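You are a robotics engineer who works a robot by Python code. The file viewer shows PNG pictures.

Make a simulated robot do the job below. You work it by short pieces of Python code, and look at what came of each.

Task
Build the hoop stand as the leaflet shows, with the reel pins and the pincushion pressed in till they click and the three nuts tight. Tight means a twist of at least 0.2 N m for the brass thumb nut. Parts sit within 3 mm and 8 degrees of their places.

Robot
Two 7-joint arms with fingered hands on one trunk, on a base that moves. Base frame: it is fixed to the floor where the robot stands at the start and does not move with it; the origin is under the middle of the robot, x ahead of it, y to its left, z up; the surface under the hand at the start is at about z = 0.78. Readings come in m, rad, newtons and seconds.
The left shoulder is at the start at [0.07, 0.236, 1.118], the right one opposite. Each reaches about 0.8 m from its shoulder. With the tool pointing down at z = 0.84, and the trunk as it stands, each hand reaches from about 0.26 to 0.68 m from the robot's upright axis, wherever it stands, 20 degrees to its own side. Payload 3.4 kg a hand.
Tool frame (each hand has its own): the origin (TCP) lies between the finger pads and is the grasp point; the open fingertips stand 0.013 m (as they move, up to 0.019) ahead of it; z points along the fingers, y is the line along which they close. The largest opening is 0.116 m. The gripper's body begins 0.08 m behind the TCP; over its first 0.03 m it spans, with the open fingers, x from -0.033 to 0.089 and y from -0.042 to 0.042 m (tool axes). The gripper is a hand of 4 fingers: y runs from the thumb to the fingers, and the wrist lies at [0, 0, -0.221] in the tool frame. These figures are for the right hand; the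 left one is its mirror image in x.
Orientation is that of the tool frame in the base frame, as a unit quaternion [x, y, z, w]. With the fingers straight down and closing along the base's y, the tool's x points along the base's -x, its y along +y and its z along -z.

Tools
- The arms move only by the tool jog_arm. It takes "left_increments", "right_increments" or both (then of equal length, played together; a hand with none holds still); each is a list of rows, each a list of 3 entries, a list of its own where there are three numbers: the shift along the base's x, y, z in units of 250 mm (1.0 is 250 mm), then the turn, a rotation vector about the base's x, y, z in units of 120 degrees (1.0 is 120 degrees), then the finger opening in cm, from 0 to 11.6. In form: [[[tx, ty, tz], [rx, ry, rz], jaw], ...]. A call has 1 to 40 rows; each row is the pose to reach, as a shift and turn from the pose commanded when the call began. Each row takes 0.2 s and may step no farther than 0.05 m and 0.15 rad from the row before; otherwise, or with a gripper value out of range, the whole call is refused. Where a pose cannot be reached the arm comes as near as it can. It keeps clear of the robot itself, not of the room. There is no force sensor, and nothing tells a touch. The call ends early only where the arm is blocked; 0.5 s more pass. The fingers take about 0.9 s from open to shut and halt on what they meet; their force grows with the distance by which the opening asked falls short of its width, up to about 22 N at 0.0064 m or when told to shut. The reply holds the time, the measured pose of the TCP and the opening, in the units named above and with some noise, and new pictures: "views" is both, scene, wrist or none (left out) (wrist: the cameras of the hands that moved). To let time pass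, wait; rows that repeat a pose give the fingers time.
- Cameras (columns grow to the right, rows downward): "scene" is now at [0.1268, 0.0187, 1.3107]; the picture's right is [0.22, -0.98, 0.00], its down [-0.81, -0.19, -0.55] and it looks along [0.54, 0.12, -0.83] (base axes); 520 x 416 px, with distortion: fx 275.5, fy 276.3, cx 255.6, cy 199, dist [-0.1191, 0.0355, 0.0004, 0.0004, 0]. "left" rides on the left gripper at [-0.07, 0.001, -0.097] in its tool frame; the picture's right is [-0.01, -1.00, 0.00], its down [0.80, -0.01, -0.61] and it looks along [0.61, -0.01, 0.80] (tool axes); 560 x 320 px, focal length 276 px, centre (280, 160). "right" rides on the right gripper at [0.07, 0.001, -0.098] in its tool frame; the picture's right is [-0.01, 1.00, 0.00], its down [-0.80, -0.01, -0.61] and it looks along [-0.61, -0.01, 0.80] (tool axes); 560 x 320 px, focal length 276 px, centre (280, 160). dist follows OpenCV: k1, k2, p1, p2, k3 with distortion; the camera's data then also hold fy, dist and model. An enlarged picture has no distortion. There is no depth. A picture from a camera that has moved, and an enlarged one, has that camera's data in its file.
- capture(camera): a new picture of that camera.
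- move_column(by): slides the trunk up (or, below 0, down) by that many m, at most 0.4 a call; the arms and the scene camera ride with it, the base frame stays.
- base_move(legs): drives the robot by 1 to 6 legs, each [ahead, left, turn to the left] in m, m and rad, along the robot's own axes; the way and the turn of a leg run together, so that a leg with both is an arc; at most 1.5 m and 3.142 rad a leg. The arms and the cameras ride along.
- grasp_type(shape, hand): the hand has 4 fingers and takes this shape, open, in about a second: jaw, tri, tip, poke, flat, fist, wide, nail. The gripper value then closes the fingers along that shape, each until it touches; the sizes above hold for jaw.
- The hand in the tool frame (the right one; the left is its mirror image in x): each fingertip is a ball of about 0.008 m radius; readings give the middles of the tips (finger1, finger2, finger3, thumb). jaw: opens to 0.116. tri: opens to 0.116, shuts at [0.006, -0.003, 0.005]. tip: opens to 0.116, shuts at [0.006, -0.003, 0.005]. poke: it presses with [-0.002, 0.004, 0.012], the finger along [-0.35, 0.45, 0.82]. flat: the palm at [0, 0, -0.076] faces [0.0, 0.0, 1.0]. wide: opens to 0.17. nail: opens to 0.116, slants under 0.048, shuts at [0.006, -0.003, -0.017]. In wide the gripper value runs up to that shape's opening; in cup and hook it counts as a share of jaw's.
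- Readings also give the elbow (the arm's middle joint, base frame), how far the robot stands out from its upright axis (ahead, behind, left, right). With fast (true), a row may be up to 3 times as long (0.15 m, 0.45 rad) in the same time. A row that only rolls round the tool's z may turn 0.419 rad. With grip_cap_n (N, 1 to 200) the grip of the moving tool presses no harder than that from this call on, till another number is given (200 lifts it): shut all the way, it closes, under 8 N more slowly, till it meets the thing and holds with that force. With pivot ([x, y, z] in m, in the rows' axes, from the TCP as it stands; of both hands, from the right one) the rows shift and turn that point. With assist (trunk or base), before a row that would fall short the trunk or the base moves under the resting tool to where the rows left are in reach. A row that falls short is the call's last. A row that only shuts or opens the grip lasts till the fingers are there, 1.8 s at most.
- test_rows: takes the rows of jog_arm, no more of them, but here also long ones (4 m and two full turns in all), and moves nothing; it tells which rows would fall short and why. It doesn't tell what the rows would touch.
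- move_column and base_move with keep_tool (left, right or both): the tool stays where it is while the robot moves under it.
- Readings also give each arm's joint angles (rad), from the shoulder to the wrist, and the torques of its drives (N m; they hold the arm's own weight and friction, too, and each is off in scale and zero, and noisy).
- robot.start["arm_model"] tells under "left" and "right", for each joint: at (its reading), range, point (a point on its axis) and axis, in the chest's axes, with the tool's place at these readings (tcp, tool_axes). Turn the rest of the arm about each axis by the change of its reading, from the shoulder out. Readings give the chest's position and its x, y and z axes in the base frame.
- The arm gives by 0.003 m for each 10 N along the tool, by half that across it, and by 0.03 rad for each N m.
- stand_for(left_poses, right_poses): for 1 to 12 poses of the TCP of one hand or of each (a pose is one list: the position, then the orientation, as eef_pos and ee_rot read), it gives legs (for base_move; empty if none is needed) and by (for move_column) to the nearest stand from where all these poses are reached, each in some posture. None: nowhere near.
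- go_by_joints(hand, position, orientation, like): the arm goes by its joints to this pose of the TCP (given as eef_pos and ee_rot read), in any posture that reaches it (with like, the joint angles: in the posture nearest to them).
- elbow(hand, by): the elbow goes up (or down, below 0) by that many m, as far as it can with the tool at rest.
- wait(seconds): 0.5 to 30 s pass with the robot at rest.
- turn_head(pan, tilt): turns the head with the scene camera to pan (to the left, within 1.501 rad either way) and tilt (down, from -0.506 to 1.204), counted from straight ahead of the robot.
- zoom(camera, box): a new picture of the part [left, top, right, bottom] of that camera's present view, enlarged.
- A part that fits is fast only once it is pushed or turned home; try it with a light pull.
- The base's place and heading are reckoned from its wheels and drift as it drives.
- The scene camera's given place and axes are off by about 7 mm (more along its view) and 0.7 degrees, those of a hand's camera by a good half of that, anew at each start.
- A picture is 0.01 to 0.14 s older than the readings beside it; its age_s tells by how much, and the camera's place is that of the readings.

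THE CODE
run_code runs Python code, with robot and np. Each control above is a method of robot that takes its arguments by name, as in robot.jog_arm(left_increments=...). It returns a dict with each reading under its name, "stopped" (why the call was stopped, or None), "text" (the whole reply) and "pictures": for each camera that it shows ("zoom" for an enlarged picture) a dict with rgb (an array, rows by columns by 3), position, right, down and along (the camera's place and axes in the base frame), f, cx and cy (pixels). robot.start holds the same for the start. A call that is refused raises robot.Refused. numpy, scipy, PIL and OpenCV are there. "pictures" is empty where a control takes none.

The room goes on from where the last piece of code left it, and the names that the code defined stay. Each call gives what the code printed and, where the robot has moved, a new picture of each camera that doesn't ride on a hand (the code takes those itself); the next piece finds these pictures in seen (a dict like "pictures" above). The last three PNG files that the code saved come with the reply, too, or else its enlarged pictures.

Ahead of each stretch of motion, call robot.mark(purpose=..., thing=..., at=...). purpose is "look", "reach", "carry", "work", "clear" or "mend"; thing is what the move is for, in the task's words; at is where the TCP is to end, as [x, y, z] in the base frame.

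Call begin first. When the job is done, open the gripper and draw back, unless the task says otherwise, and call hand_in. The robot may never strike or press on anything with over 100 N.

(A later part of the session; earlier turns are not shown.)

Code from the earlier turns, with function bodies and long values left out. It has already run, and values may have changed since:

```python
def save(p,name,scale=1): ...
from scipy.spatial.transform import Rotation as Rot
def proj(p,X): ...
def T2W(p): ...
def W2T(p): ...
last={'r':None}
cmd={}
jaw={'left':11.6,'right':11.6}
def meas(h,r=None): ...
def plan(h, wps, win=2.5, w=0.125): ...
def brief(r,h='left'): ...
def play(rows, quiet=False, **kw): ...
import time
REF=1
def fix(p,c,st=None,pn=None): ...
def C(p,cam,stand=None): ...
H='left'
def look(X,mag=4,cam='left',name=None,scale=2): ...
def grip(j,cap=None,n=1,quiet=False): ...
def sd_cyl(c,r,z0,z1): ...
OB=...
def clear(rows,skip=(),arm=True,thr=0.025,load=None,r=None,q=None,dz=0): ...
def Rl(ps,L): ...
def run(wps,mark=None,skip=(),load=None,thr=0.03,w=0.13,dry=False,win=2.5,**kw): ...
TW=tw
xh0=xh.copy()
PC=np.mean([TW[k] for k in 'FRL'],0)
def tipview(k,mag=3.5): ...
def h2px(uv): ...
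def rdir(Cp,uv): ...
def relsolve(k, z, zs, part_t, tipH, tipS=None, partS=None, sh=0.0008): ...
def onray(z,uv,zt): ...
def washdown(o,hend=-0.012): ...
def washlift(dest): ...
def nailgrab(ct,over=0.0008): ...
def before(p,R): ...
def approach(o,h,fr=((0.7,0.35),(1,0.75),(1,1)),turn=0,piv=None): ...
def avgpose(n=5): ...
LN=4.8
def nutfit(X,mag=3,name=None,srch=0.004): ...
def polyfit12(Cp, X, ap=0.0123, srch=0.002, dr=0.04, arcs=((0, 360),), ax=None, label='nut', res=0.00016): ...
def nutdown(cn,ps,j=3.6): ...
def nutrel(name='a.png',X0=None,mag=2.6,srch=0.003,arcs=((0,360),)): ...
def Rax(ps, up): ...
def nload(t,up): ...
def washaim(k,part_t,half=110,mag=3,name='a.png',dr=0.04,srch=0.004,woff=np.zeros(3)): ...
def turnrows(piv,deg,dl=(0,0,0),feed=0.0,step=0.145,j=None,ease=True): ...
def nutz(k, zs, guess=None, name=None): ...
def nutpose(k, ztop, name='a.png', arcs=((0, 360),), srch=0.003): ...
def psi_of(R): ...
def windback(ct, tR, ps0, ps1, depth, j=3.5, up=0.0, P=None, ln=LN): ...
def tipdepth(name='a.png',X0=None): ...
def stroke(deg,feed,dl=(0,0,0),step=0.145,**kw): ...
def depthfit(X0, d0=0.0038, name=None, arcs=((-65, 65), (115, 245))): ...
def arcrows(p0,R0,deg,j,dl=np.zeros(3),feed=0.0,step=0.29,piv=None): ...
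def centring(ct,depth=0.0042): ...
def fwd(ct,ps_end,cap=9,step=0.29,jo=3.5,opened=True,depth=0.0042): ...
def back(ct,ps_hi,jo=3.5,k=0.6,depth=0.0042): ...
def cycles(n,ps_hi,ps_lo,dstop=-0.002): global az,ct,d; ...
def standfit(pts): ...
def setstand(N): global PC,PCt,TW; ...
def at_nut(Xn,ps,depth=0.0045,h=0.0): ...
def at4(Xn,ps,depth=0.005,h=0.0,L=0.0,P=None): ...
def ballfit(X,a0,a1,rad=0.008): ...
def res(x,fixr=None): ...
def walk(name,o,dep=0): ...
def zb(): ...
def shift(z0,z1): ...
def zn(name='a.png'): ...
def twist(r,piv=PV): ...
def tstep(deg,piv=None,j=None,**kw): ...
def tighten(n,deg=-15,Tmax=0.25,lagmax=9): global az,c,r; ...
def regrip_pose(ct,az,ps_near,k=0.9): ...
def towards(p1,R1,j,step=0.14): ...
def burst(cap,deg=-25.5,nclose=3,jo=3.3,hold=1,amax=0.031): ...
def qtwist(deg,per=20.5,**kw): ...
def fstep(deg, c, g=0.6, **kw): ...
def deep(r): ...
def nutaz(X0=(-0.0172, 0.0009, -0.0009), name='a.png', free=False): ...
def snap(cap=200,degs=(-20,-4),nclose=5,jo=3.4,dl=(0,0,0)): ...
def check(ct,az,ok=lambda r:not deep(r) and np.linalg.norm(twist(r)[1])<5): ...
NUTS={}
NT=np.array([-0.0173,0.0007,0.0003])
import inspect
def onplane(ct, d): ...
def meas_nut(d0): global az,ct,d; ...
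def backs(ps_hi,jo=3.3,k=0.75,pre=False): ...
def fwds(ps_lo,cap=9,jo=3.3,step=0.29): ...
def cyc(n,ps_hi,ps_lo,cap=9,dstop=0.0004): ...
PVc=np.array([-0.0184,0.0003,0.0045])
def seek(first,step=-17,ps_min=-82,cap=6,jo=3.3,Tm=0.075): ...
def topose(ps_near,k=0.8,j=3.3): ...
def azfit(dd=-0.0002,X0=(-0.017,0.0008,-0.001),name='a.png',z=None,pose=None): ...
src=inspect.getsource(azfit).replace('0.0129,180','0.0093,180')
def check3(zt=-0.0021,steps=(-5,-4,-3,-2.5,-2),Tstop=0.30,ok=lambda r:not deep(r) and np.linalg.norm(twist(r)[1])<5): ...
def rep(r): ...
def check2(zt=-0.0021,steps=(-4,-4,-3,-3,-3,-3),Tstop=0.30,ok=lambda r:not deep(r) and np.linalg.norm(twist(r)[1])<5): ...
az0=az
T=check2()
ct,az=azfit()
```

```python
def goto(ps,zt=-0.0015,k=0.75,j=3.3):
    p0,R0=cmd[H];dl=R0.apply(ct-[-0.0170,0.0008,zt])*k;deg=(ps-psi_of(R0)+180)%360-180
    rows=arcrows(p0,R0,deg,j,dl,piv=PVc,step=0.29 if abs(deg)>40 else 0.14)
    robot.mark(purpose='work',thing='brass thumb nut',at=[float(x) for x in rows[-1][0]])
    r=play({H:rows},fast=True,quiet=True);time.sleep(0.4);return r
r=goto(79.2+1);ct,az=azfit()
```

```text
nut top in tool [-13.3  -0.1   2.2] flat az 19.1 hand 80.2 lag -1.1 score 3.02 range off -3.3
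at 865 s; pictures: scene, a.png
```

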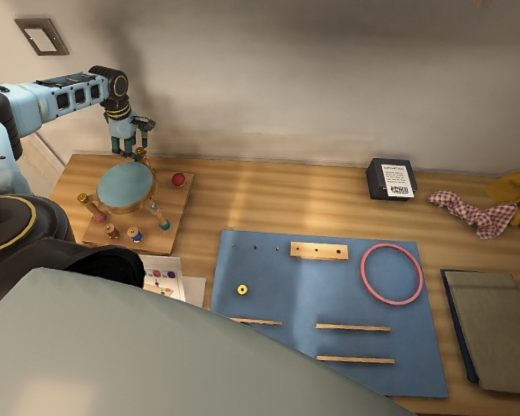

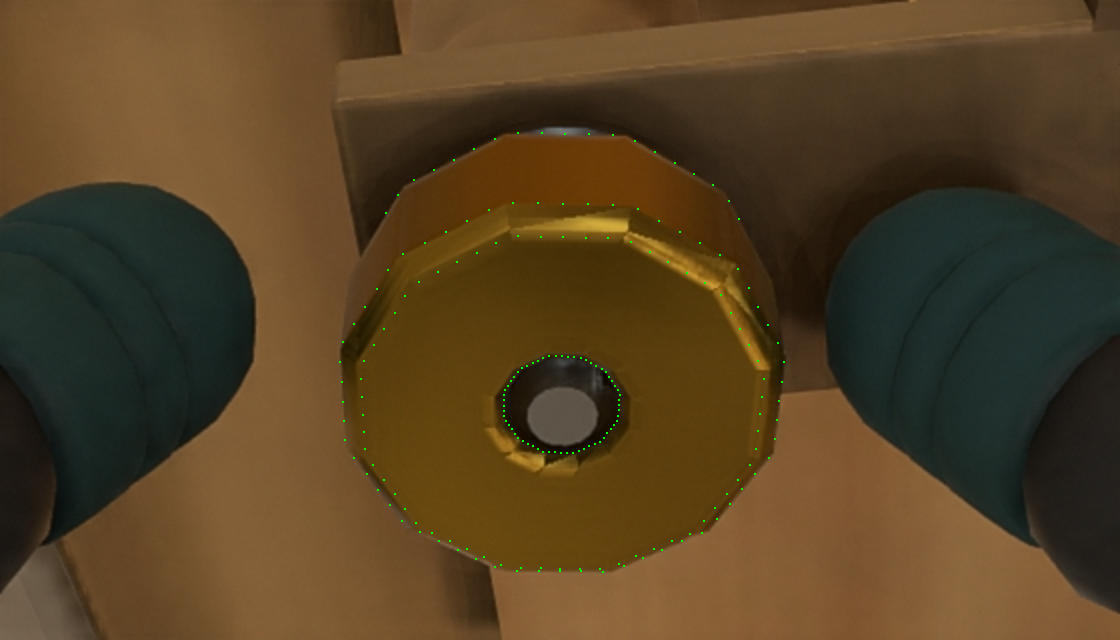

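```python
tp,tR=avgpose();print(W2T(tp).round(4),W2T(cmd[H][0]).round(4),np.degrees((tR*cmd[H][1].inv()).as_rotvec()).round(2));brief(last['r'],H)
print(np.degrees(np.arccos(-cmd[H][1].apply([0,0,1.])[2])), cmd[H][1].inv().apply([0,0,1.]))
ct,az=azfit(name=None)
```

```text
[0.8121 0.2756 0.9218] [0.8136 0.2779 0.9203] [-0.17  0.34 -0.01]
t=865.1 stop=None left p=[0.7    0.4988 0.919 ] err_mm=[ 1.4037 -2.4099 -1.2947] rot_err_deg=[-0.11  0.34  0.16] w=0.0321
   q=[1.187, 1.34, -1.634, 1.127, 1.597, -1.15, 0.068] tq=[6.98, 4.38, 4.47, -0.81, 0.01, 0.1, -0.05] elbowT=[0.535  0.2865 1.2647] chest=[0.2082, -0.041, 1.2995]
4.799999999999827 [ 0.0837  0.     -0.9965]
nut top in tool [-13.3  -0.1   2.2] flat az 19.1 hand 80.2 lag -1.1 score 3.05 range off -3.3
at 865 s; pictures: 2519_zoom.png
```

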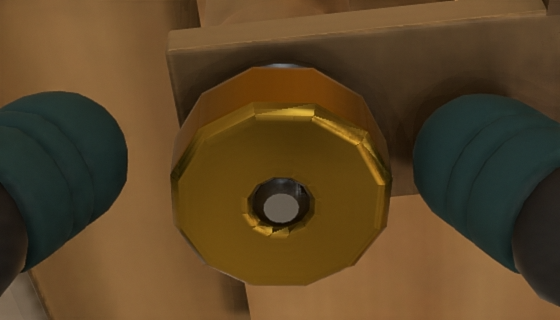

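```python
ct=np.array([-0.0144,-0.0001,0.0003])
p0,R0=cmd[H];e=R0.apply(ct-[-0.0170,0.0008,-0.0016])*0.85
robot.mark(purpose='work',thing='brass thumb nut',at=[float(x) for x in p0+e])
r=play({H:[(p0+e*0.6,R0,3.2),(p0+e,R0,3.1)]},quiet=True);time.sleep(0.4)
ct,az=azfit()
```

```text
nut top in tool [-17.8   2.3  -1.1] flat az 19.1 hand 80.1 lag -0.9 score 3.15 range off -0.4
at 866 s; pictures: scene, a.png
```

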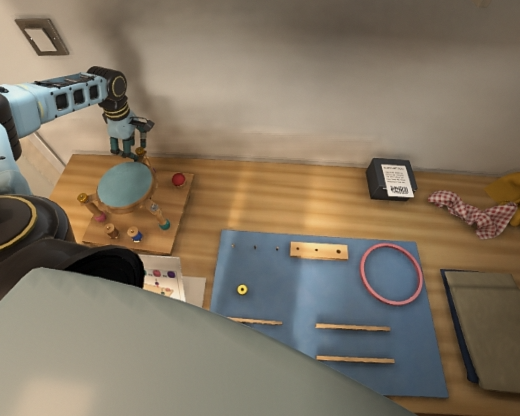

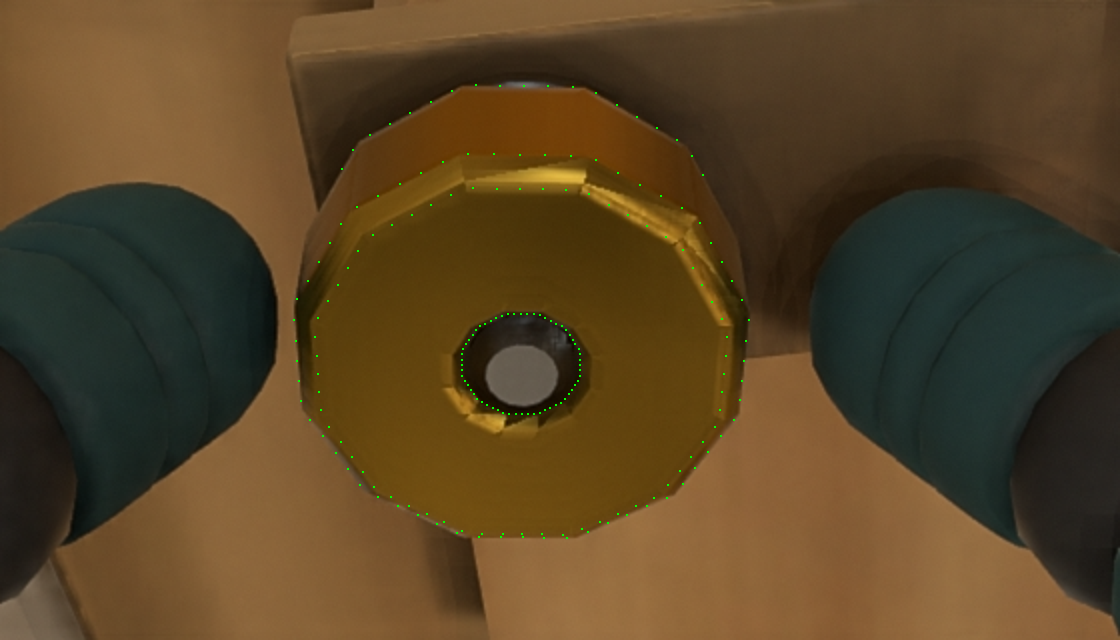

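```python
az0=az;T=check2(zt=-0.0014,steps=(-8,-5,-4,-3,-3,-2.5));time.sleep(0.2);ct,az=azfit();print('T',T,'advance',(az0-az+8)%30-8)
```

```text
t 868.0 psi 80.3 TWIST -0.049 F on nut [ -0.  -12.7] near tips [[-18.4, 15.4, 4.6], [-18.4, -12.1, 4.1]]
t 869.1 psi 80.0 TWIST 0.009 F on nut [1.1 0.2] near tips [[-18.8, 26.1, 5.3], [-18.4, -24.2, 4.4]]
nut top in tool [-16.8   1.6  -0.8] flat az 20.6 hand 79.9 lag 0.7 score 3.17 range off -1.2
T 0 advance -1.4764761902090235
at 869 s; pictures: scene, a.png
```

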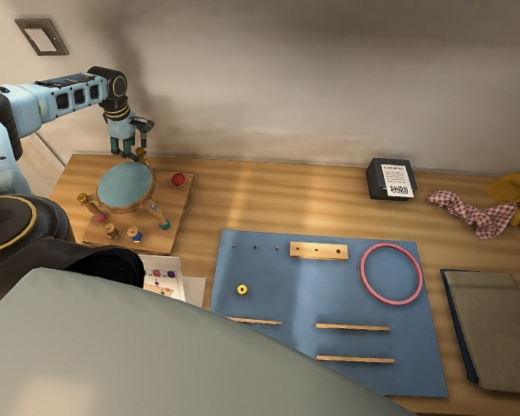

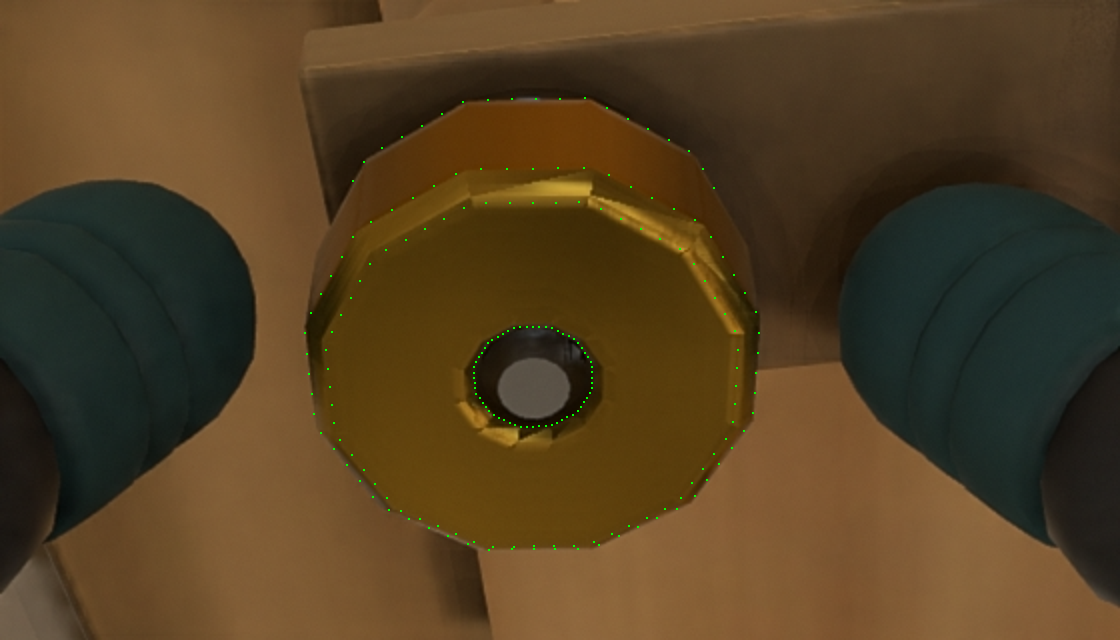

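```python
r=goto(67.0,k=0.6);ct,az=azfit(name=None)
def check4(zt=-0.0015,steps=(-7,-5,-4,-4,-3,-3,-3,-3,-3),Tstop=0.29,ok=lambda r:not deep(r) and np.linalg.norm(twist(r)[1])<5):
    p0,R0=cmd[H];e=R0.apply(ct-[-0.0170,0.0008,zt]);mv=np.linalg.norm(e)>0.0012;p1=p0+e*0.6*mv;Ts=[0]
    robot.mark(purpose='work',thing='brass thumb nut',at=[float(x) for x in p1])
    r=play({H:[(p1,R0,jaw[H])]*int(mv)+[(p1,R0,0)]*5},grip_cap_n=9,quiet=True);rep(r)
    if ok(r):
        for dg in steps:
            if not ok(r) or abs(twist(r)[0])>Tstop or (len(Ts)>3 and Ts[-1]>min(Ts)+0.07): break
            r=tstep(dg,piv=PVc,grip_cap_n=200);Ts.append(twist(r)[0])
    r=grip(3.3,cap=9,quiet=True);rep(r);return min(Ts)
az0=az;T=check4();time.sleep(0.2);ct,az=azfit();print('T',T,'advance',(az0-az+8)%30-8)
```

```text
nut top in tool [-18.2   1.   -1.3] flat az 20.6 hand 67.0 lag 13.6 score 3.11 range off -0.6
t 872.3 psi 66.9 TWIST -0.03 F on nut [-0.5  0.1] near tips [[-19.3, 14.2, 5.0], [-19.1, -14.9, 3.3]]
t 873.5 psi 67.1 TWIST -0.014 F on nut [ 1.1 -0.5] near tips [[-19.6, 23.9, 5.8], [-18.4, -24.0, 4.8]]
nut top in tool [-17.3   0.9  -0.7] flat az 28.4 hand 66.9 lag -8.6 score 3.14 range off -1.0
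T 0 advance -7.747432294945813
at 874 s; pictures: scene, a.png
```

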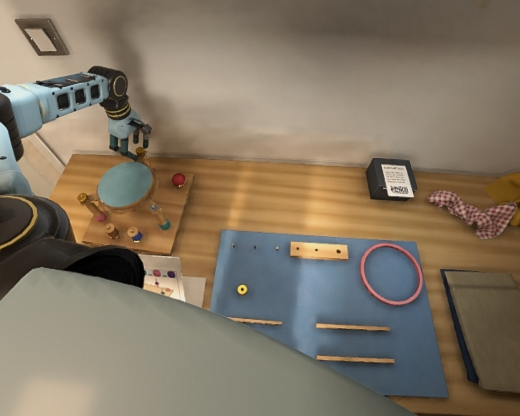

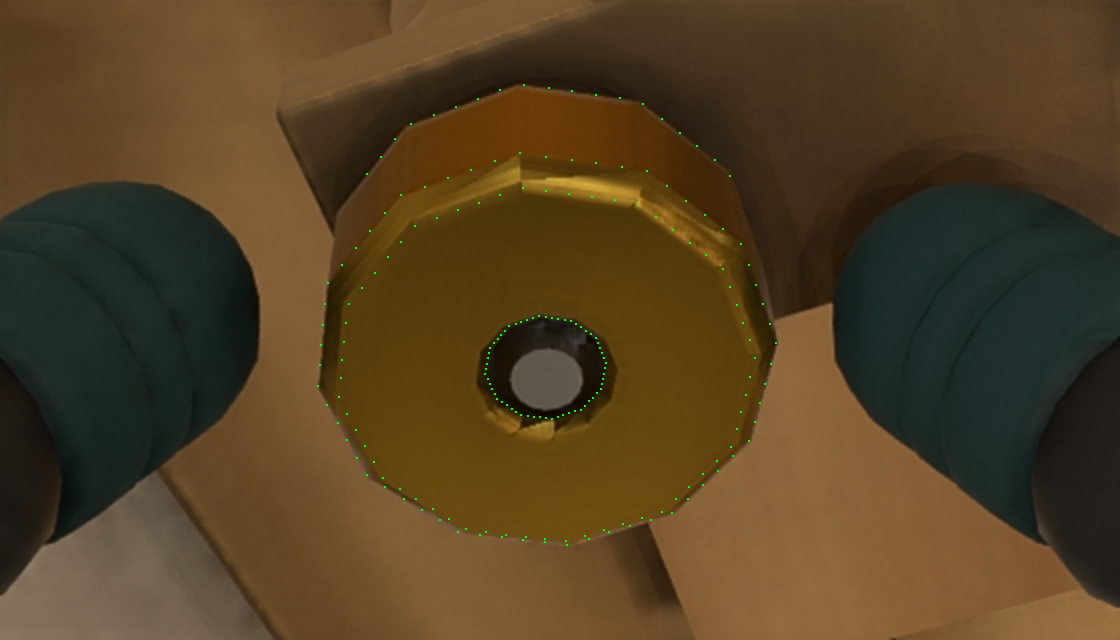

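```python
r=goto(59.0,k=0.6);ct,az=azfit(name=None)
az0=az;T=check4(steps=(-12,-8,-5,-4,-3,-3,-3,-3));time.sleep(0.2);ct,az=azfit();print('T',T,'advance',(az0-az+4)%30-4)
```

```text
nut top in tool [-16.6   1.3  -0.9] flat az 28.4 hand 59.0 lag -0.7 score 3.06 range off -0.6
t 876.3 psi 59.1 TWIST -0.017 F on nut [ 0.1 -1.6] near tips [[-19.0, 15.2, 4.9], [-19.2, -13.2, 3.0]]
t 877.2 psi 59.0 TWIST -0.023 F on nut [ 1.4 -0.9] near tips [[-19.6, 25.5, 5.6], [-18.5, -24.7, 4.7]]
nut top in tool [-16.6   1.6  -0.8] flat az 21.0 hand 58.9 lag -7.9 score 3.03 range off -0.7
T 0 advance 7.334757970054152
at 877 s; pictures: scene, a.png
```

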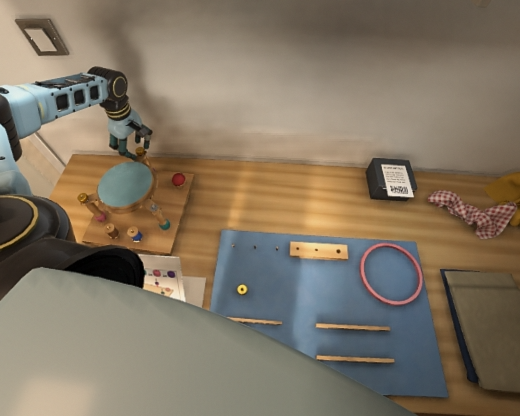

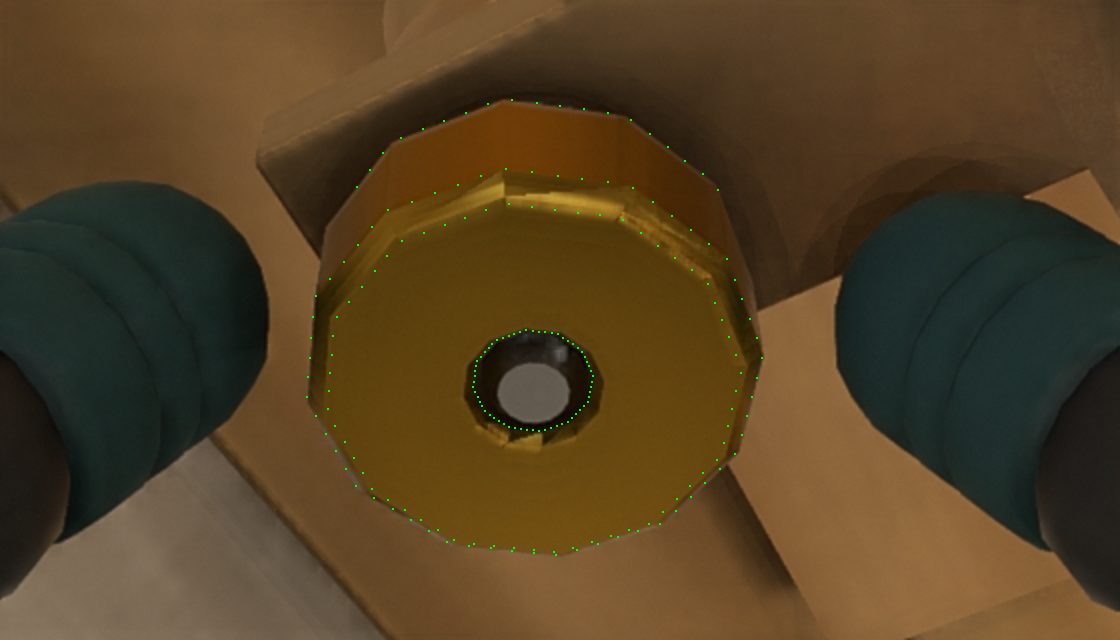

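```python
p0,R0=cmd[H];robot.mark(purpose='work',thing='brass thumb nut',at=[float(x) for x in p0])
r=play({H:[(p0,R0,1.7)]*2},grip_cap_n=200,quiet=True);rep(r);print(np.round(np.array(r['left_fingertips'])*1000,1).tolist(),r['left_gripper_width'] if 'left_gripper_width' in r else [k for k in r if 'left' in k])
z=robot.zoom(camera='left',box=[170,48,390,174])['pictures']['zoom'];save(z,'a.png',2)
```

```text
t 878.6 psi 59.1 TWIST -0.065 F on nut [0.3 0. ] near tips [[-19.2, 17.1, 3.5], [-16.9, -16.7, 4.7]]
[[-19.2, 17.1, 3.5], [19.0, 9.8, 3.3], [19.6, -10.1, 3.2], [-16.9, -16.7, 4.7]] 0.0178
at 879 s; pictures: scene, a.png
```

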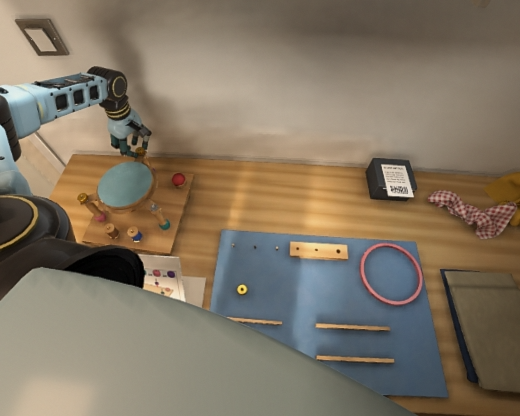

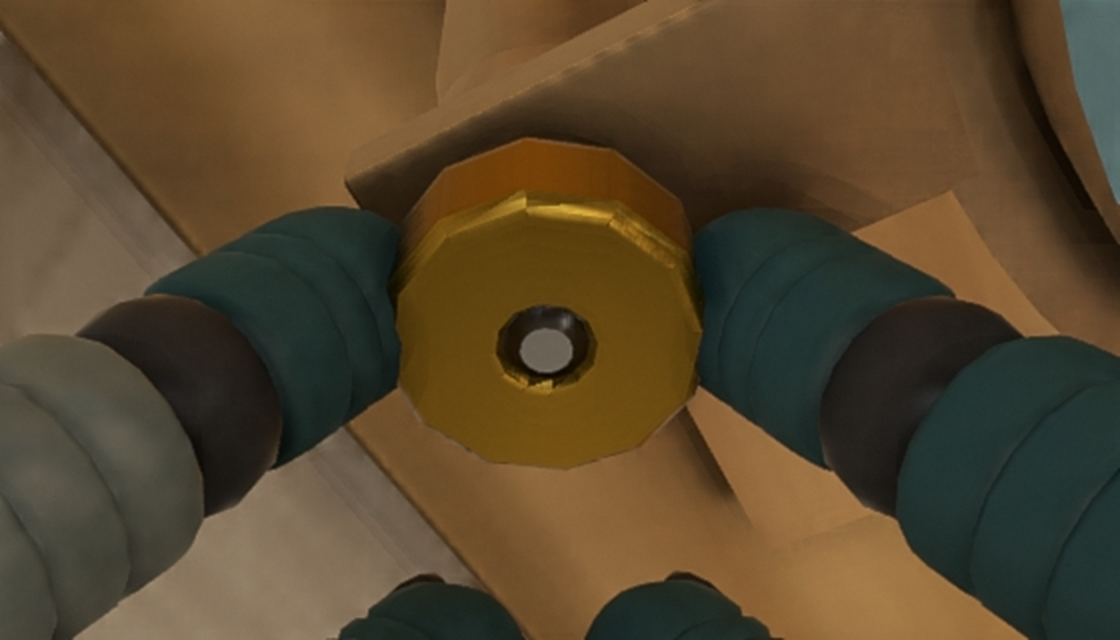

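```python
def wstep(deg,j=None,**kw):
    global ct,az
    r=tstep(deg,piv=PVc,j=j,**kw);ft=np.array(r['left_fingertips']);print('   idle',(ft[[1,2],1]*1000).round(1),'w',r['left_gripper_width']);ct,az=azfit(name=None);return r
r=wstep(-8)
if np.linalg.norm(twist(r)[1])<4: r=wstep(-7)
ct,az=azfit()
```

```text
t 879.6 psi 51.1 TWIST -0.081 F on nut [-2.  -3.4] near tips [[-18.4, 17.5, 5.2], [-19.0, -16.9, 4.1]]
   idle [ 12.5 -13.7] w 0.0175
nut top in tool [-19.3   3.3  -1.2] flat az 20.9 hand 51.1 lag -0.2 score 2.92 range off -0.3
t 880.4 psi 44.1 TWIST -0.005 F on nut [-2.9 -3.9] near tips [[-18.4, 17.5, 5.2], [-18.1, -16.3, 3.9]]
   idle [ 12.5 -12.8] w 0.0176
nut top in tool [-18.7   2.9  -2.2] flat az 15.0 hand 44.0 lag 1.0 score 3.02 range off -1.0
nut top in tool [-18.7   2.9  -2.2] flat az 15.0 hand 44.0 lag 1.0 score 2.98 range off -1.0
at 880 s; pictures: scene, a.png
```

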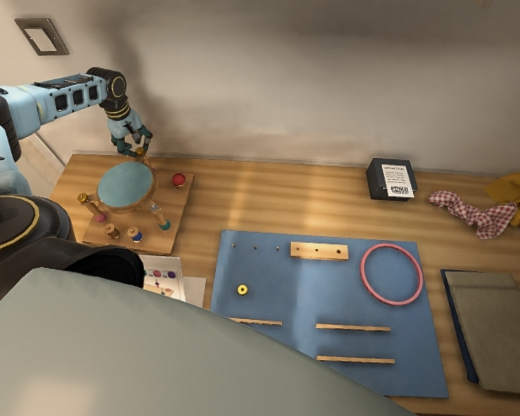

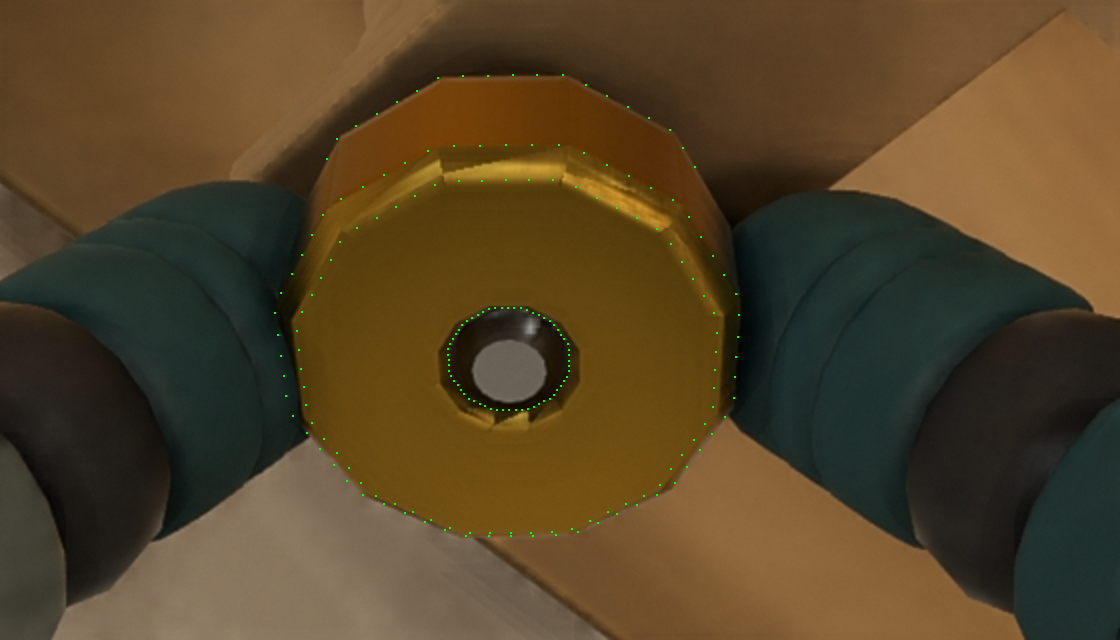

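```python
r=grip(3.4,cap=9,quiet=True);time.sleep(0.2);ct,az=azfit(name=None)
A=az;r=goto(A-4,k=0.6,j=3.4);ct,az=azfit()
```

```text
nut top in tool [-16.7   1.8  -3.7] flat az 5.7 hand 44.1 lag -8.4 score 3.07 range off -1.0
nut top in tool [-19.3   1.   -1.8] flat az 5.8 hand 1.6 lag 4.2 score 3.15 range off -0.9
at 883 s; pictures: scene, a.png
```

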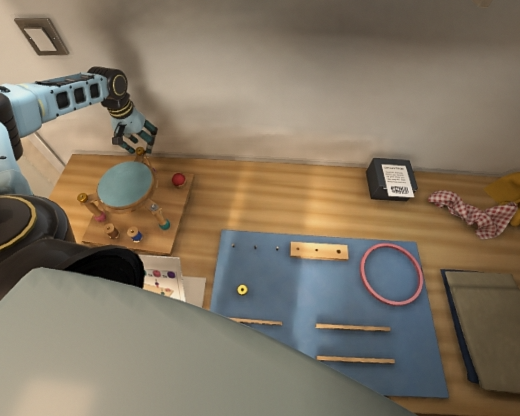

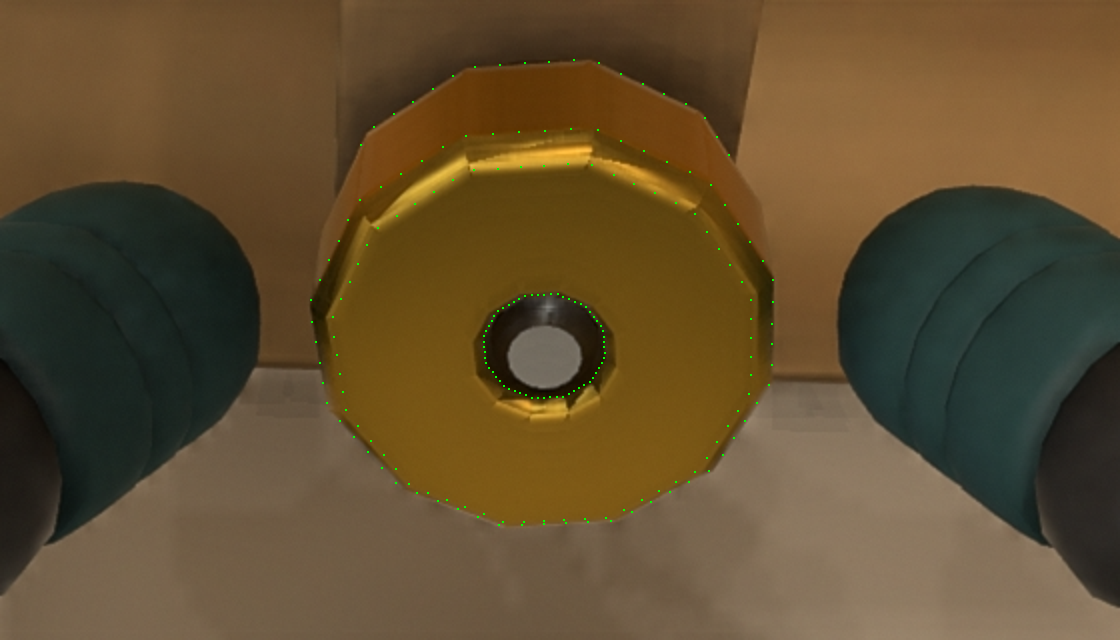

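```python
az0=az;T=check4(steps=(-5,-4,-3,-3,-3,-3,-3,-3));time.sleep(0.2);ct,az=azfit();print('T',T,'advance',(az0-az+4)%30-4)
```

```text
t 884.8 psi 1.9 TWIST -0.015 F on nut [ 0.8 -0.2] near tips [[-19.2, 17.8, 3.6], [-18.1, -18.6, 4.8]]
t 885.4 psi -3.0 TWIST -0.2 F on nut [-1.1  0.1] near tips [[-19.2, 17.8, 3.6], [-18.9, -16.2, 4.0]]
t 886.0 psi -6.8 TWIST -0.224 F on nut [-2.3 -0.4] near tips [[-19.2, 17.8, 3.6], [-18.9, -16.2, 4.0]]
t 886.7 psi -10.0 TWIST -0.256 F on nut [-2.3 -0.4] near tips [[-19.2, 17.8, 3.6], [-18.9, -16.2, 4.0]]
t 887.5 psi -12.8 TWIST -0.281 F on nut [-2.1  1. ] near tips [[-19.2, 17.8, 3.6], [-18.9, -16.2, 4.0]]
t 888.3 psi -16.3 TWIST -0.083 F on nut [-5.4  1.9] near tips [[-19.2, 17.8, 3.6], [-17.6, -16.2, 3.7]]
t 889.6 psi -16.6 TWIST -0.031 F on nut [ 0.3 -0.1] near tips [[-18.9, 25.0, 4.6], [-18.5, -24.3, 4.3]]
nut top in tool [-15.2   2.   -1.8] flat az 27.8 hand -16.6 lag 14.4 score 3.06 range off -1.9
T -0.281 advance 7.9229030156575995
at 890 s; pictures: scene, a.png
```

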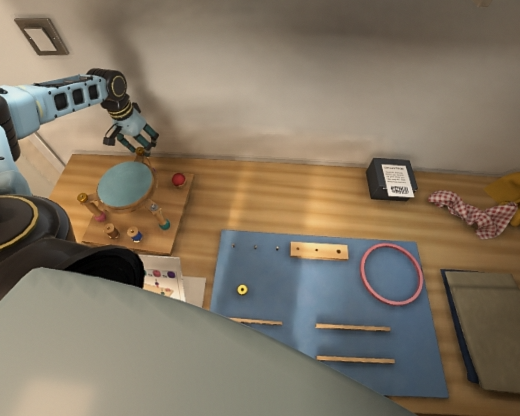

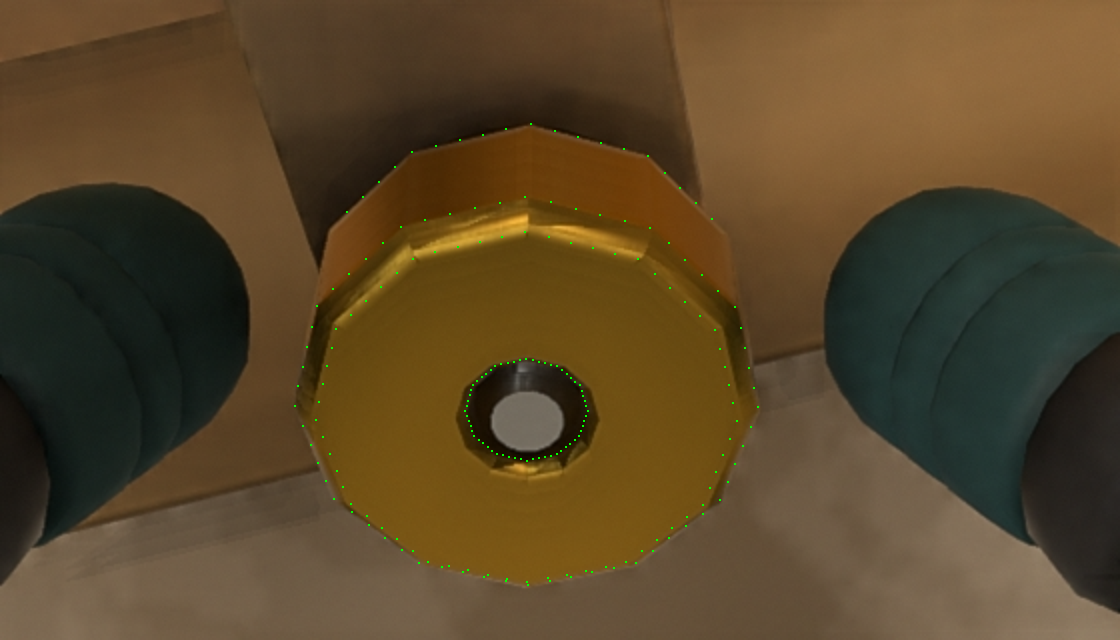

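```python
r=goto(-2.6,k=0.6,j=3.4);ct,az=azfit(name=None)
az0=az;T=check4(steps=(-6,-3,-2.5,-2,-2),Tstop=0.315);time.sleep(0.2);ct,az=azfit();print('T',T,'advance',(az0-az+4)%30-4)
```

```text
nut top in tool [-17.2   0.3  -2. ] flat az 28.2 hand -2.8 lag 1.0 score 3.14 range off -1.0
t 892.7 psi -2.9 TWIST -0.083 F on nut [ 0.4 -1.1] near tips [[-19.3, 18.2, 4.2], [-20.3, -18.1, 4.5]]
t 893.4 psi -8.7 TWIST -0.171 F on nut [ 0.5 -1.6] near tips [[-18.7, 16.2, 4.7], [-19.4, -16.1, 4.3]]
t 894.1 psi -11.2 TWIST -0.233 F on nut [ 0.8 -1.8] near tips [[-18.7, 16.2, 4.7], [-20.3, -16.8, 5.1]]
t 894.6 psi -13.7 TWIST -0.226 F on nut [ 1.  -1.6] near tips [[-18.7, 16.2, 4.7], [-20.2, -18.9, 3.7]]
t 895.2 psi -15.9 TWIST -0.031 F on nut [-2.  -1.1] near tips [[-19.2, 16.2, 3.9], [-19.2, -17.8, 3.5]]
t 896.6 psi -16.0 TWIST -0.011 F on nut [ 0.2 -0.1] near tips [[-19.1, 25.3, 5.3], [-18.3, -24.2, 4.9]]
nut top in tool [-19.3   0.1  -2.9] flat az 27.4 hand -16.0 lag 13.3 score 3.02 range off -0.1
T -0.233 advance 0.8433398777470558
at 897 s; pictures: scene, a.png
```

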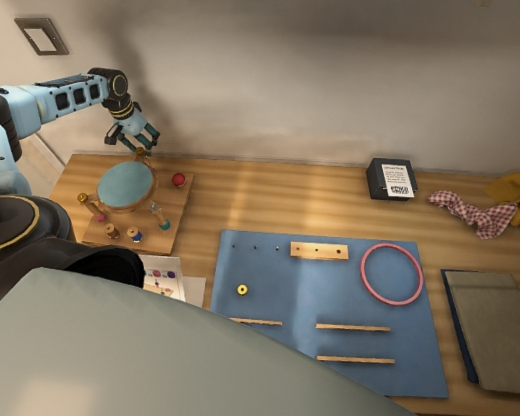

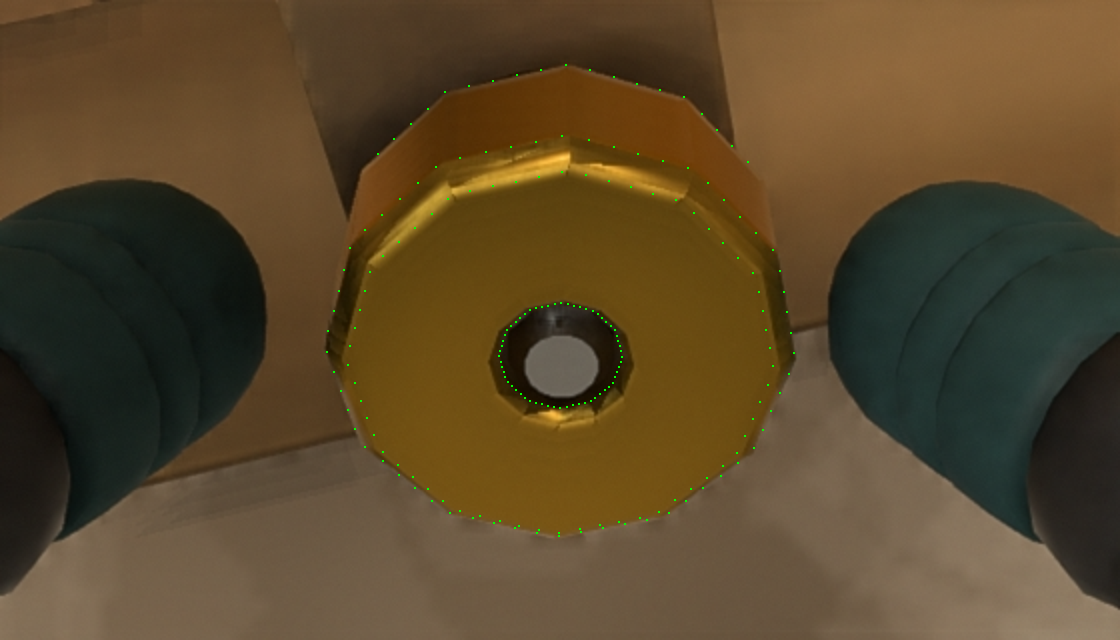

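```python
def snap2(zt=-0.0015,degs=(-17,-4)):
    p0,R0=cmd[H];e=R0.apply(ct-[-0.0170,0.0008,zt]);mv=np.linalg.norm(e)>0.0012;p0=p0+e*0.6*mv;X=p0+R0.apply(PVc)
    robot.mark(purpose='work',thing='brass thumb nut',at=[float(x) for x in p0])
    r=play({H:[(p0,R0,jaw[H])]*int(mv)+[(p0,R0,0)]*4},grip_cap_n=9,quiet=True);rep(r)
    if deep(r): return grip(3.4,quiet=True)
    rows=[(p0,R0,0)];R=R0
    for d_ in degs:
        R=Rot.from_rotvec([0,0,np.radians(d_)])*R;rows.append((X-R.apply(PVc),R,0))
    R=Rot.from_rotvec([0,0,np.radians(-1)])*R;rows.append((X-R.apply(PVc),R,3.4))
    r=play({H:rows},fast=True,quiet=True,grip_cap_n=200);rep(r);return r
r=goto(-4.5,k=0.6,j=3.4);ct,az=azfit(name=None)
az0=az;r=snap2();time.sleep(0.3);ct,az=azfit();print('advance',(az0-az+12)%30-12)
```

```text
nut top in tool [-16.9   2.1  -1.3] flat az 27.8 hand -4.5 lag 2.3 score 3.12 range off -0.1
t 899.6 psi -4.6 TWIST 0.009 F on nut [ 0.3 -0.1] near tips [[-19.2, 19.5, 5.1], [-19.0, -19.1, 5.8]]
t 901.0 psi -26.6 TWIST -0.059 F on nut [-0.1 -0.4] near tips [[-19.5, 25.1, 4.2], [-18.7, -26.3, 3.8]]
nut top in tool [-17.2   1.   -2.1] flat az 18.8 hand -26.6 lag -14.6 score 3.13 range off -0.5
advance 9.005767342942903
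at 901 s; pictures: scene, a.png
```

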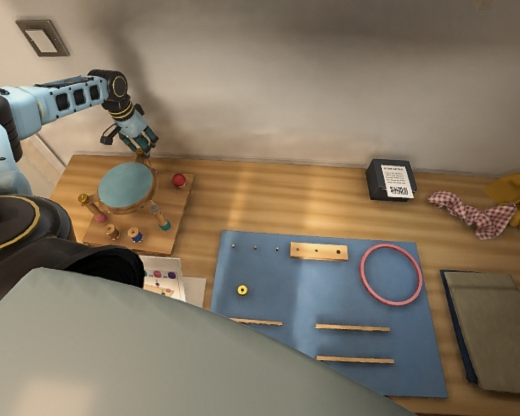

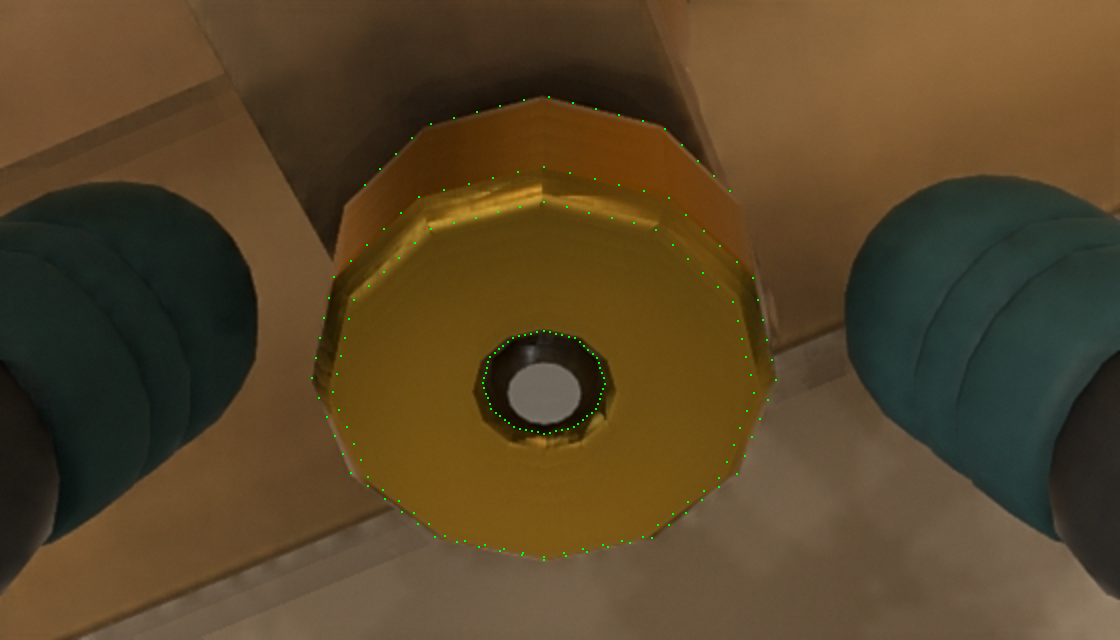

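```python
zS=look(PC-[0,0,.02],3,'scene','b.png');Cs=fix(C(zS,'scene',REF),np.zeros(6),None,xh0[12:18])
for k in 'FRL': print(k,np.round(np.array(proj(Cs,TW[k]))*2+0.5,1))
OB['nutF']=sd_cyl(W2T(TW['F'])[:2],0.013,0.9085,0.9187)
cn=NUTS['nut2'][0];p0,R0=cmd[H]
def topick(ps):
    Rn=Rl(ps,LN);g=cn-Rn.apply(NT)+[0,0,0.034]
    return [dict(p=p0+[0,0,0.03],v=0.022),dict(p=T2W(np.array([0.76,0.22,0.965])),j=4.0,v=0.04),dict(p=T2W(np.array([0.66,0.10,0.962])),v=0.045),dict(p=T2W(np.array([0.60,-0.05,0.925])),R=Rl(ps,LN),v=0.045),dict(p=g+[0.01,0,0.03],v=0.04),dict(p=g,v=0.025)]
for ps in (-50.1,-20.1,9.9,39.9,69.9,99.9):
    print('psi',ps);rows,qe=run(topick(ps),dry=True,skip=('nutF','rodF','wF'),thr=0.03)
```

```text
F [619.3 217.5]
R [698.5 523.2]
L [276.3 478.6]
psi -50.1
18 rows; earF 10mm(f-1-1,0), leaf 13mm(fore,17), spF 14mm(f-1-1,0), wall 15mm(f1-1,0), flange 22mm(f-11,0), nut2 24mm(f-11,17), hoop 26mm(f-11,0)
   ik err 0.0 joint margin 0.24 end q [ 0.87  0.91 -1.83  2.2   0.61 -1.2  -0.47] elbow [0.5587 0.2057 1.1759]
NOT RUN every row is in reach []
psi -20.1
18 rows; earF 10mm(f-1-1,0), leaf 12mm(fore,17), spF 14mm(f-1-1,0), wall 15mm(f1-1,0), flange 22mm(f-11,0), nut2 24mm(f-11,17), hoop 26mm(f-11,0)
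   ik err 0.0 joint margin 0.25 end q [ 0.86  0.9  -1.83  2.2   0.6  -1.25  0.05] elbow [0.558  0.2058 1.1749]
NOT RUN every row is in reach []
psi 9.9
19 rows; earF 10mm(f-1-1,0), leaf 12mm(fore,18), spF 14mm(f-1-1,0), wall 15mm(f1-1,0), flange 22mm(f-11,0), nut2 24mm(f-11,18), hoop 26mm(f-11,0)
   ik err 0.0 joint margin 0.25 end q [ 0.85  0.9  -1.82  2.2   0.61 -1.3   0.57] elbow [0.5572 0.2058 1.1736]
NOT RUN every row is in reach []
psi 39.9
23 rows; earF 10mm(f-1-1,0), leaf 12mm(fore,22), spF 14mm(f-1-1,0), wall 15mm(f1-1,0), flange 22mm(f-11,0), nut2 24mm(f-11,22), hoop 26mm(f-11,0)
   ik err 0.0 joint margin 0.26 end q [ 0.84  0.9  -1.8   2.2   0.64 -1.33  1.08] elbow [0.5559 0.2063 1.1718]
NOT RUN every row is in reach []
psi 69.9
27 rows; earF 10mm(f-1-1,0), leaf 12mm(fore,26), spF 14mm(f-1-1,0), wall 15mm(f1-1,0), flange 22mm(f-11,0), nut2 24mm(f-11,26), hoop 26mm(f-11,0)
   ik err 0.0 joint margin 0.26 end q [ 0.82  0.9  -1.78  2.2   0.68 -1.35  1.58] elbow [0.5542 0.207  1.1699]
NOT RUN every row is in reach []
psi 99.9
31 rows; earF 10mm(f-1-1,0), leaf 12mm(fore,30), spF 14mm(f-1-1,0), wall 15mm(f1-1,0), flange 22mm(f-11,0), nut2 24mm(f-11,30), hoop 26mm(f-11,0)
   ik err 0.0 joint margin 0.27 end q [ 0.8   0.9  -1.76  2.2   0.72 -1.34  2.08] elbow [0.5522 0.2082 1.1679]
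NOT RUN every row is in reach []
at 901 s; pictures: scene, b.png
```

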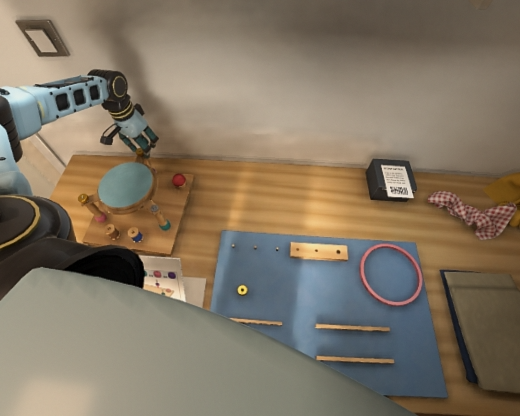

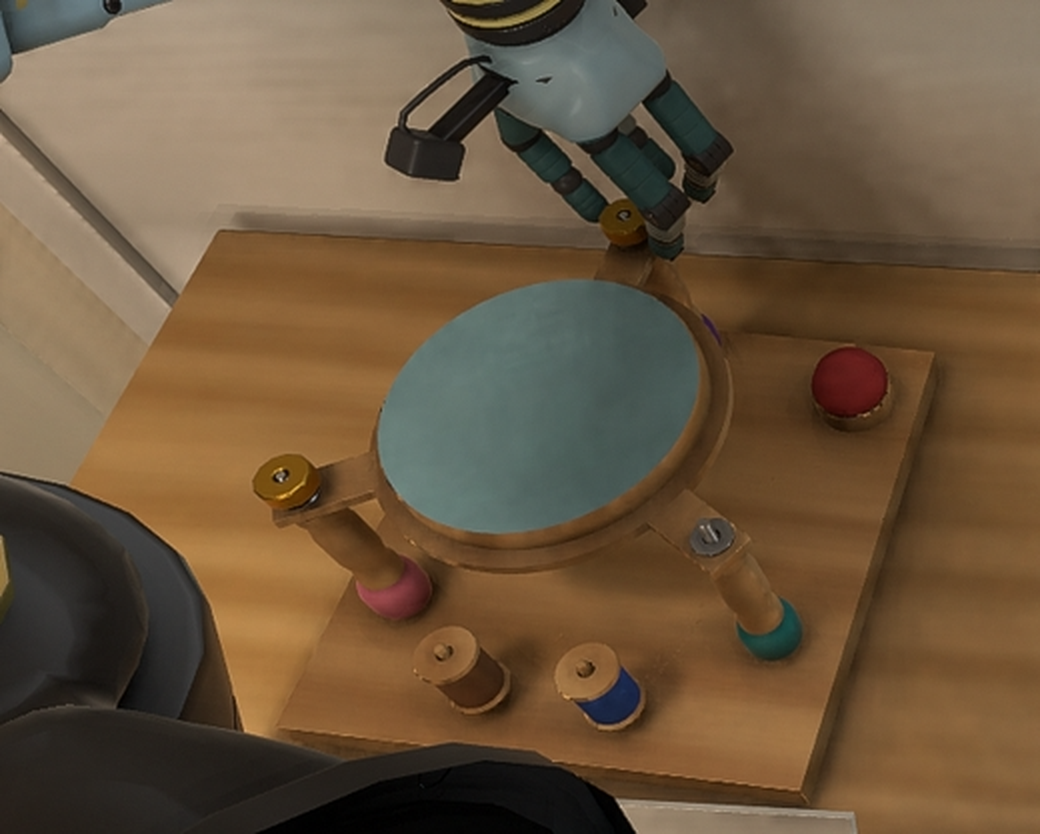

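```python
N=standfit({'F':(623,217),'R':(701,524),'L':(281,477)})
import io,contextlib
def dryz(wps,dz,skip=(),load=None):
    sv=cmd[H];cmd[H]=(sv[0]+[0,0,dz],sv[1])
    try: rows=plan(H,wps)
    finally: cmd[H]=sv
    return clear(rows,skip=skip,thr=0.035,dz=dz,load=load)
def topick(ps,dz,full=True):
    Rn=Rl(ps,LN);g=cn-Rn.apply(NT)
    return [dict(p=T2W(np.array([0.68,0.08,0.975])),j=4.0,v=0.045),dict(p=T2W(np.array([0.56,-0.06,0.91])),R=Rn,v=0.045),dict(p=g+[0.005,0,0.055],v=0.04),dict(p=g+[0,0,0.034],v=0.025)]+([dict(p=g,v=0.02)] if full else [])
for dz in (0.0,0.06,0.09,0.12):
  for ps in (-20.1,-80.1):
    print('dz',dz,'psi',ps);dryz(topick(ps,dz),dz,skip=('nutF','rodF','wF','nut2','table'))
```

```text
{'F': [0.8086, 0.26], 'R': [0.6316, 0.1709], 'L': [0.643, 0.3696]} turn 2.7 shift [  1.3 -26.9   0. ] res [np.float64(0.31), np.float64(0.32), np.float64(0.44)]
dz 0.0 psi -20.1
17 rows; leaf -3mm(fore,16), mat 2mm(f-1-1,16), earF 5mm(f-1-1,0), spF 9mm(f-1-1,0), hoop 14mm(f-1-1,2), flange 17mm(f-11,1), wall 21mm(f1-1,0)
   ik err 0.0 joint margin 0.23 end q [ 0.82  0.85 -1.85  2.09  0.56 -1.18  0.06] elbow [0.5548 0.1965 1.162 ]
dz 0.0 psi -80.1
21 rows; leaf -1mm(fore,20), mat 2mm(f-1-1,20), earF 5mm(f-1-1,0), spF 9mm(f-1-1,0), hoop 14mm(f-1-1,2), flange 17mm(f-11,1), wall 21mm(f1-1,0), stick 31mm(f-11,20)
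   ik err 0.0 joint margin 0.24 end q [ 0.84  0.85 -1.87  2.08  0.61 -1.09 -1.  ] elbow [0.5572 0.1952 1.1645]
dz 0.06 psi -20.1
17 rows; mat 2mm(f-1-1,16), leaf 2mm(fore,16), wall 21mm(f1-1,0)
   ik err 0.0 joint margin 0.38 end q [ 0.72  0.76 -1.86  1.86  0.5  -1.05  0.05] elbow [0.5433 0.1791 1.1957]
dz 0.06 psi -80.1
20 rows; mat 2mm(f-1-1,19), leaf 5mm(fore,19), wall 21mm(f1-1,0), stick 31mm(f-11,19)
   ik err 0.0 joint margin 0.4 end q [ 0.76  0.75 -1.91  1.86  0.55 -0.96 -1.  ] elbow [0.5485 0.1752 1.1997]
dz 0.09 psi -20.1
17 rows; mat 2mm(f-1-1,16), leaf 6mm(fore,16), wall 21mm(f1-1,0), shelf 24mm(fore,0)
   ik err 0.0 joint margin 0.47 end q [ 0.67  0.7  -1.86  1.73  0.48 -0.98  0.04] elbow [0.5356 0.1687 1.2121]
dz 0.09 psi -80.1
21 rows; mat 2mm(f-1-1,20), leaf 10mm(fore,20), wall 21mm(f1-1,0), shelf 24mm(fore,0), stick 31mm(f-11,20)
   ik err 0.0 joint margin 0.48 end q [ 0.72  0.69 -1.92  1.73  0.54 -0.89 -1.  ] elbow [0.5424 0.1633 1.2169]
dz 0.12 psi -20.1
17 rows; shelf -2mm(fore,0), mat 2mm(f-1-1,16), leaf 10mm(fore,16), wall 21mm(f1-1,0)
   ik err 0.0 joint margin 0.56 end q [ 0.62  0.64 -1.85  1.59  0.46 -0.91  0.03] elbow [0.5263 0.1569 1.2283]
dz 0.12 psi -80.1
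21 rows; shelf -2mm(fore,0), mat 2mm(f-1-1,20), leaf 14mm(fore,20), wall 21mm(f1-1,0), stick 31mm(f-11,20)
   ik err 0.0 joint margin 0.57 end q [ 0.68  0.62 -1.93  1.59  0.53 -0.81 -1.  ] elbow [0.5348 0.1499 1.2339]
at 901 s; pictures: none, as the robot has not moved
```

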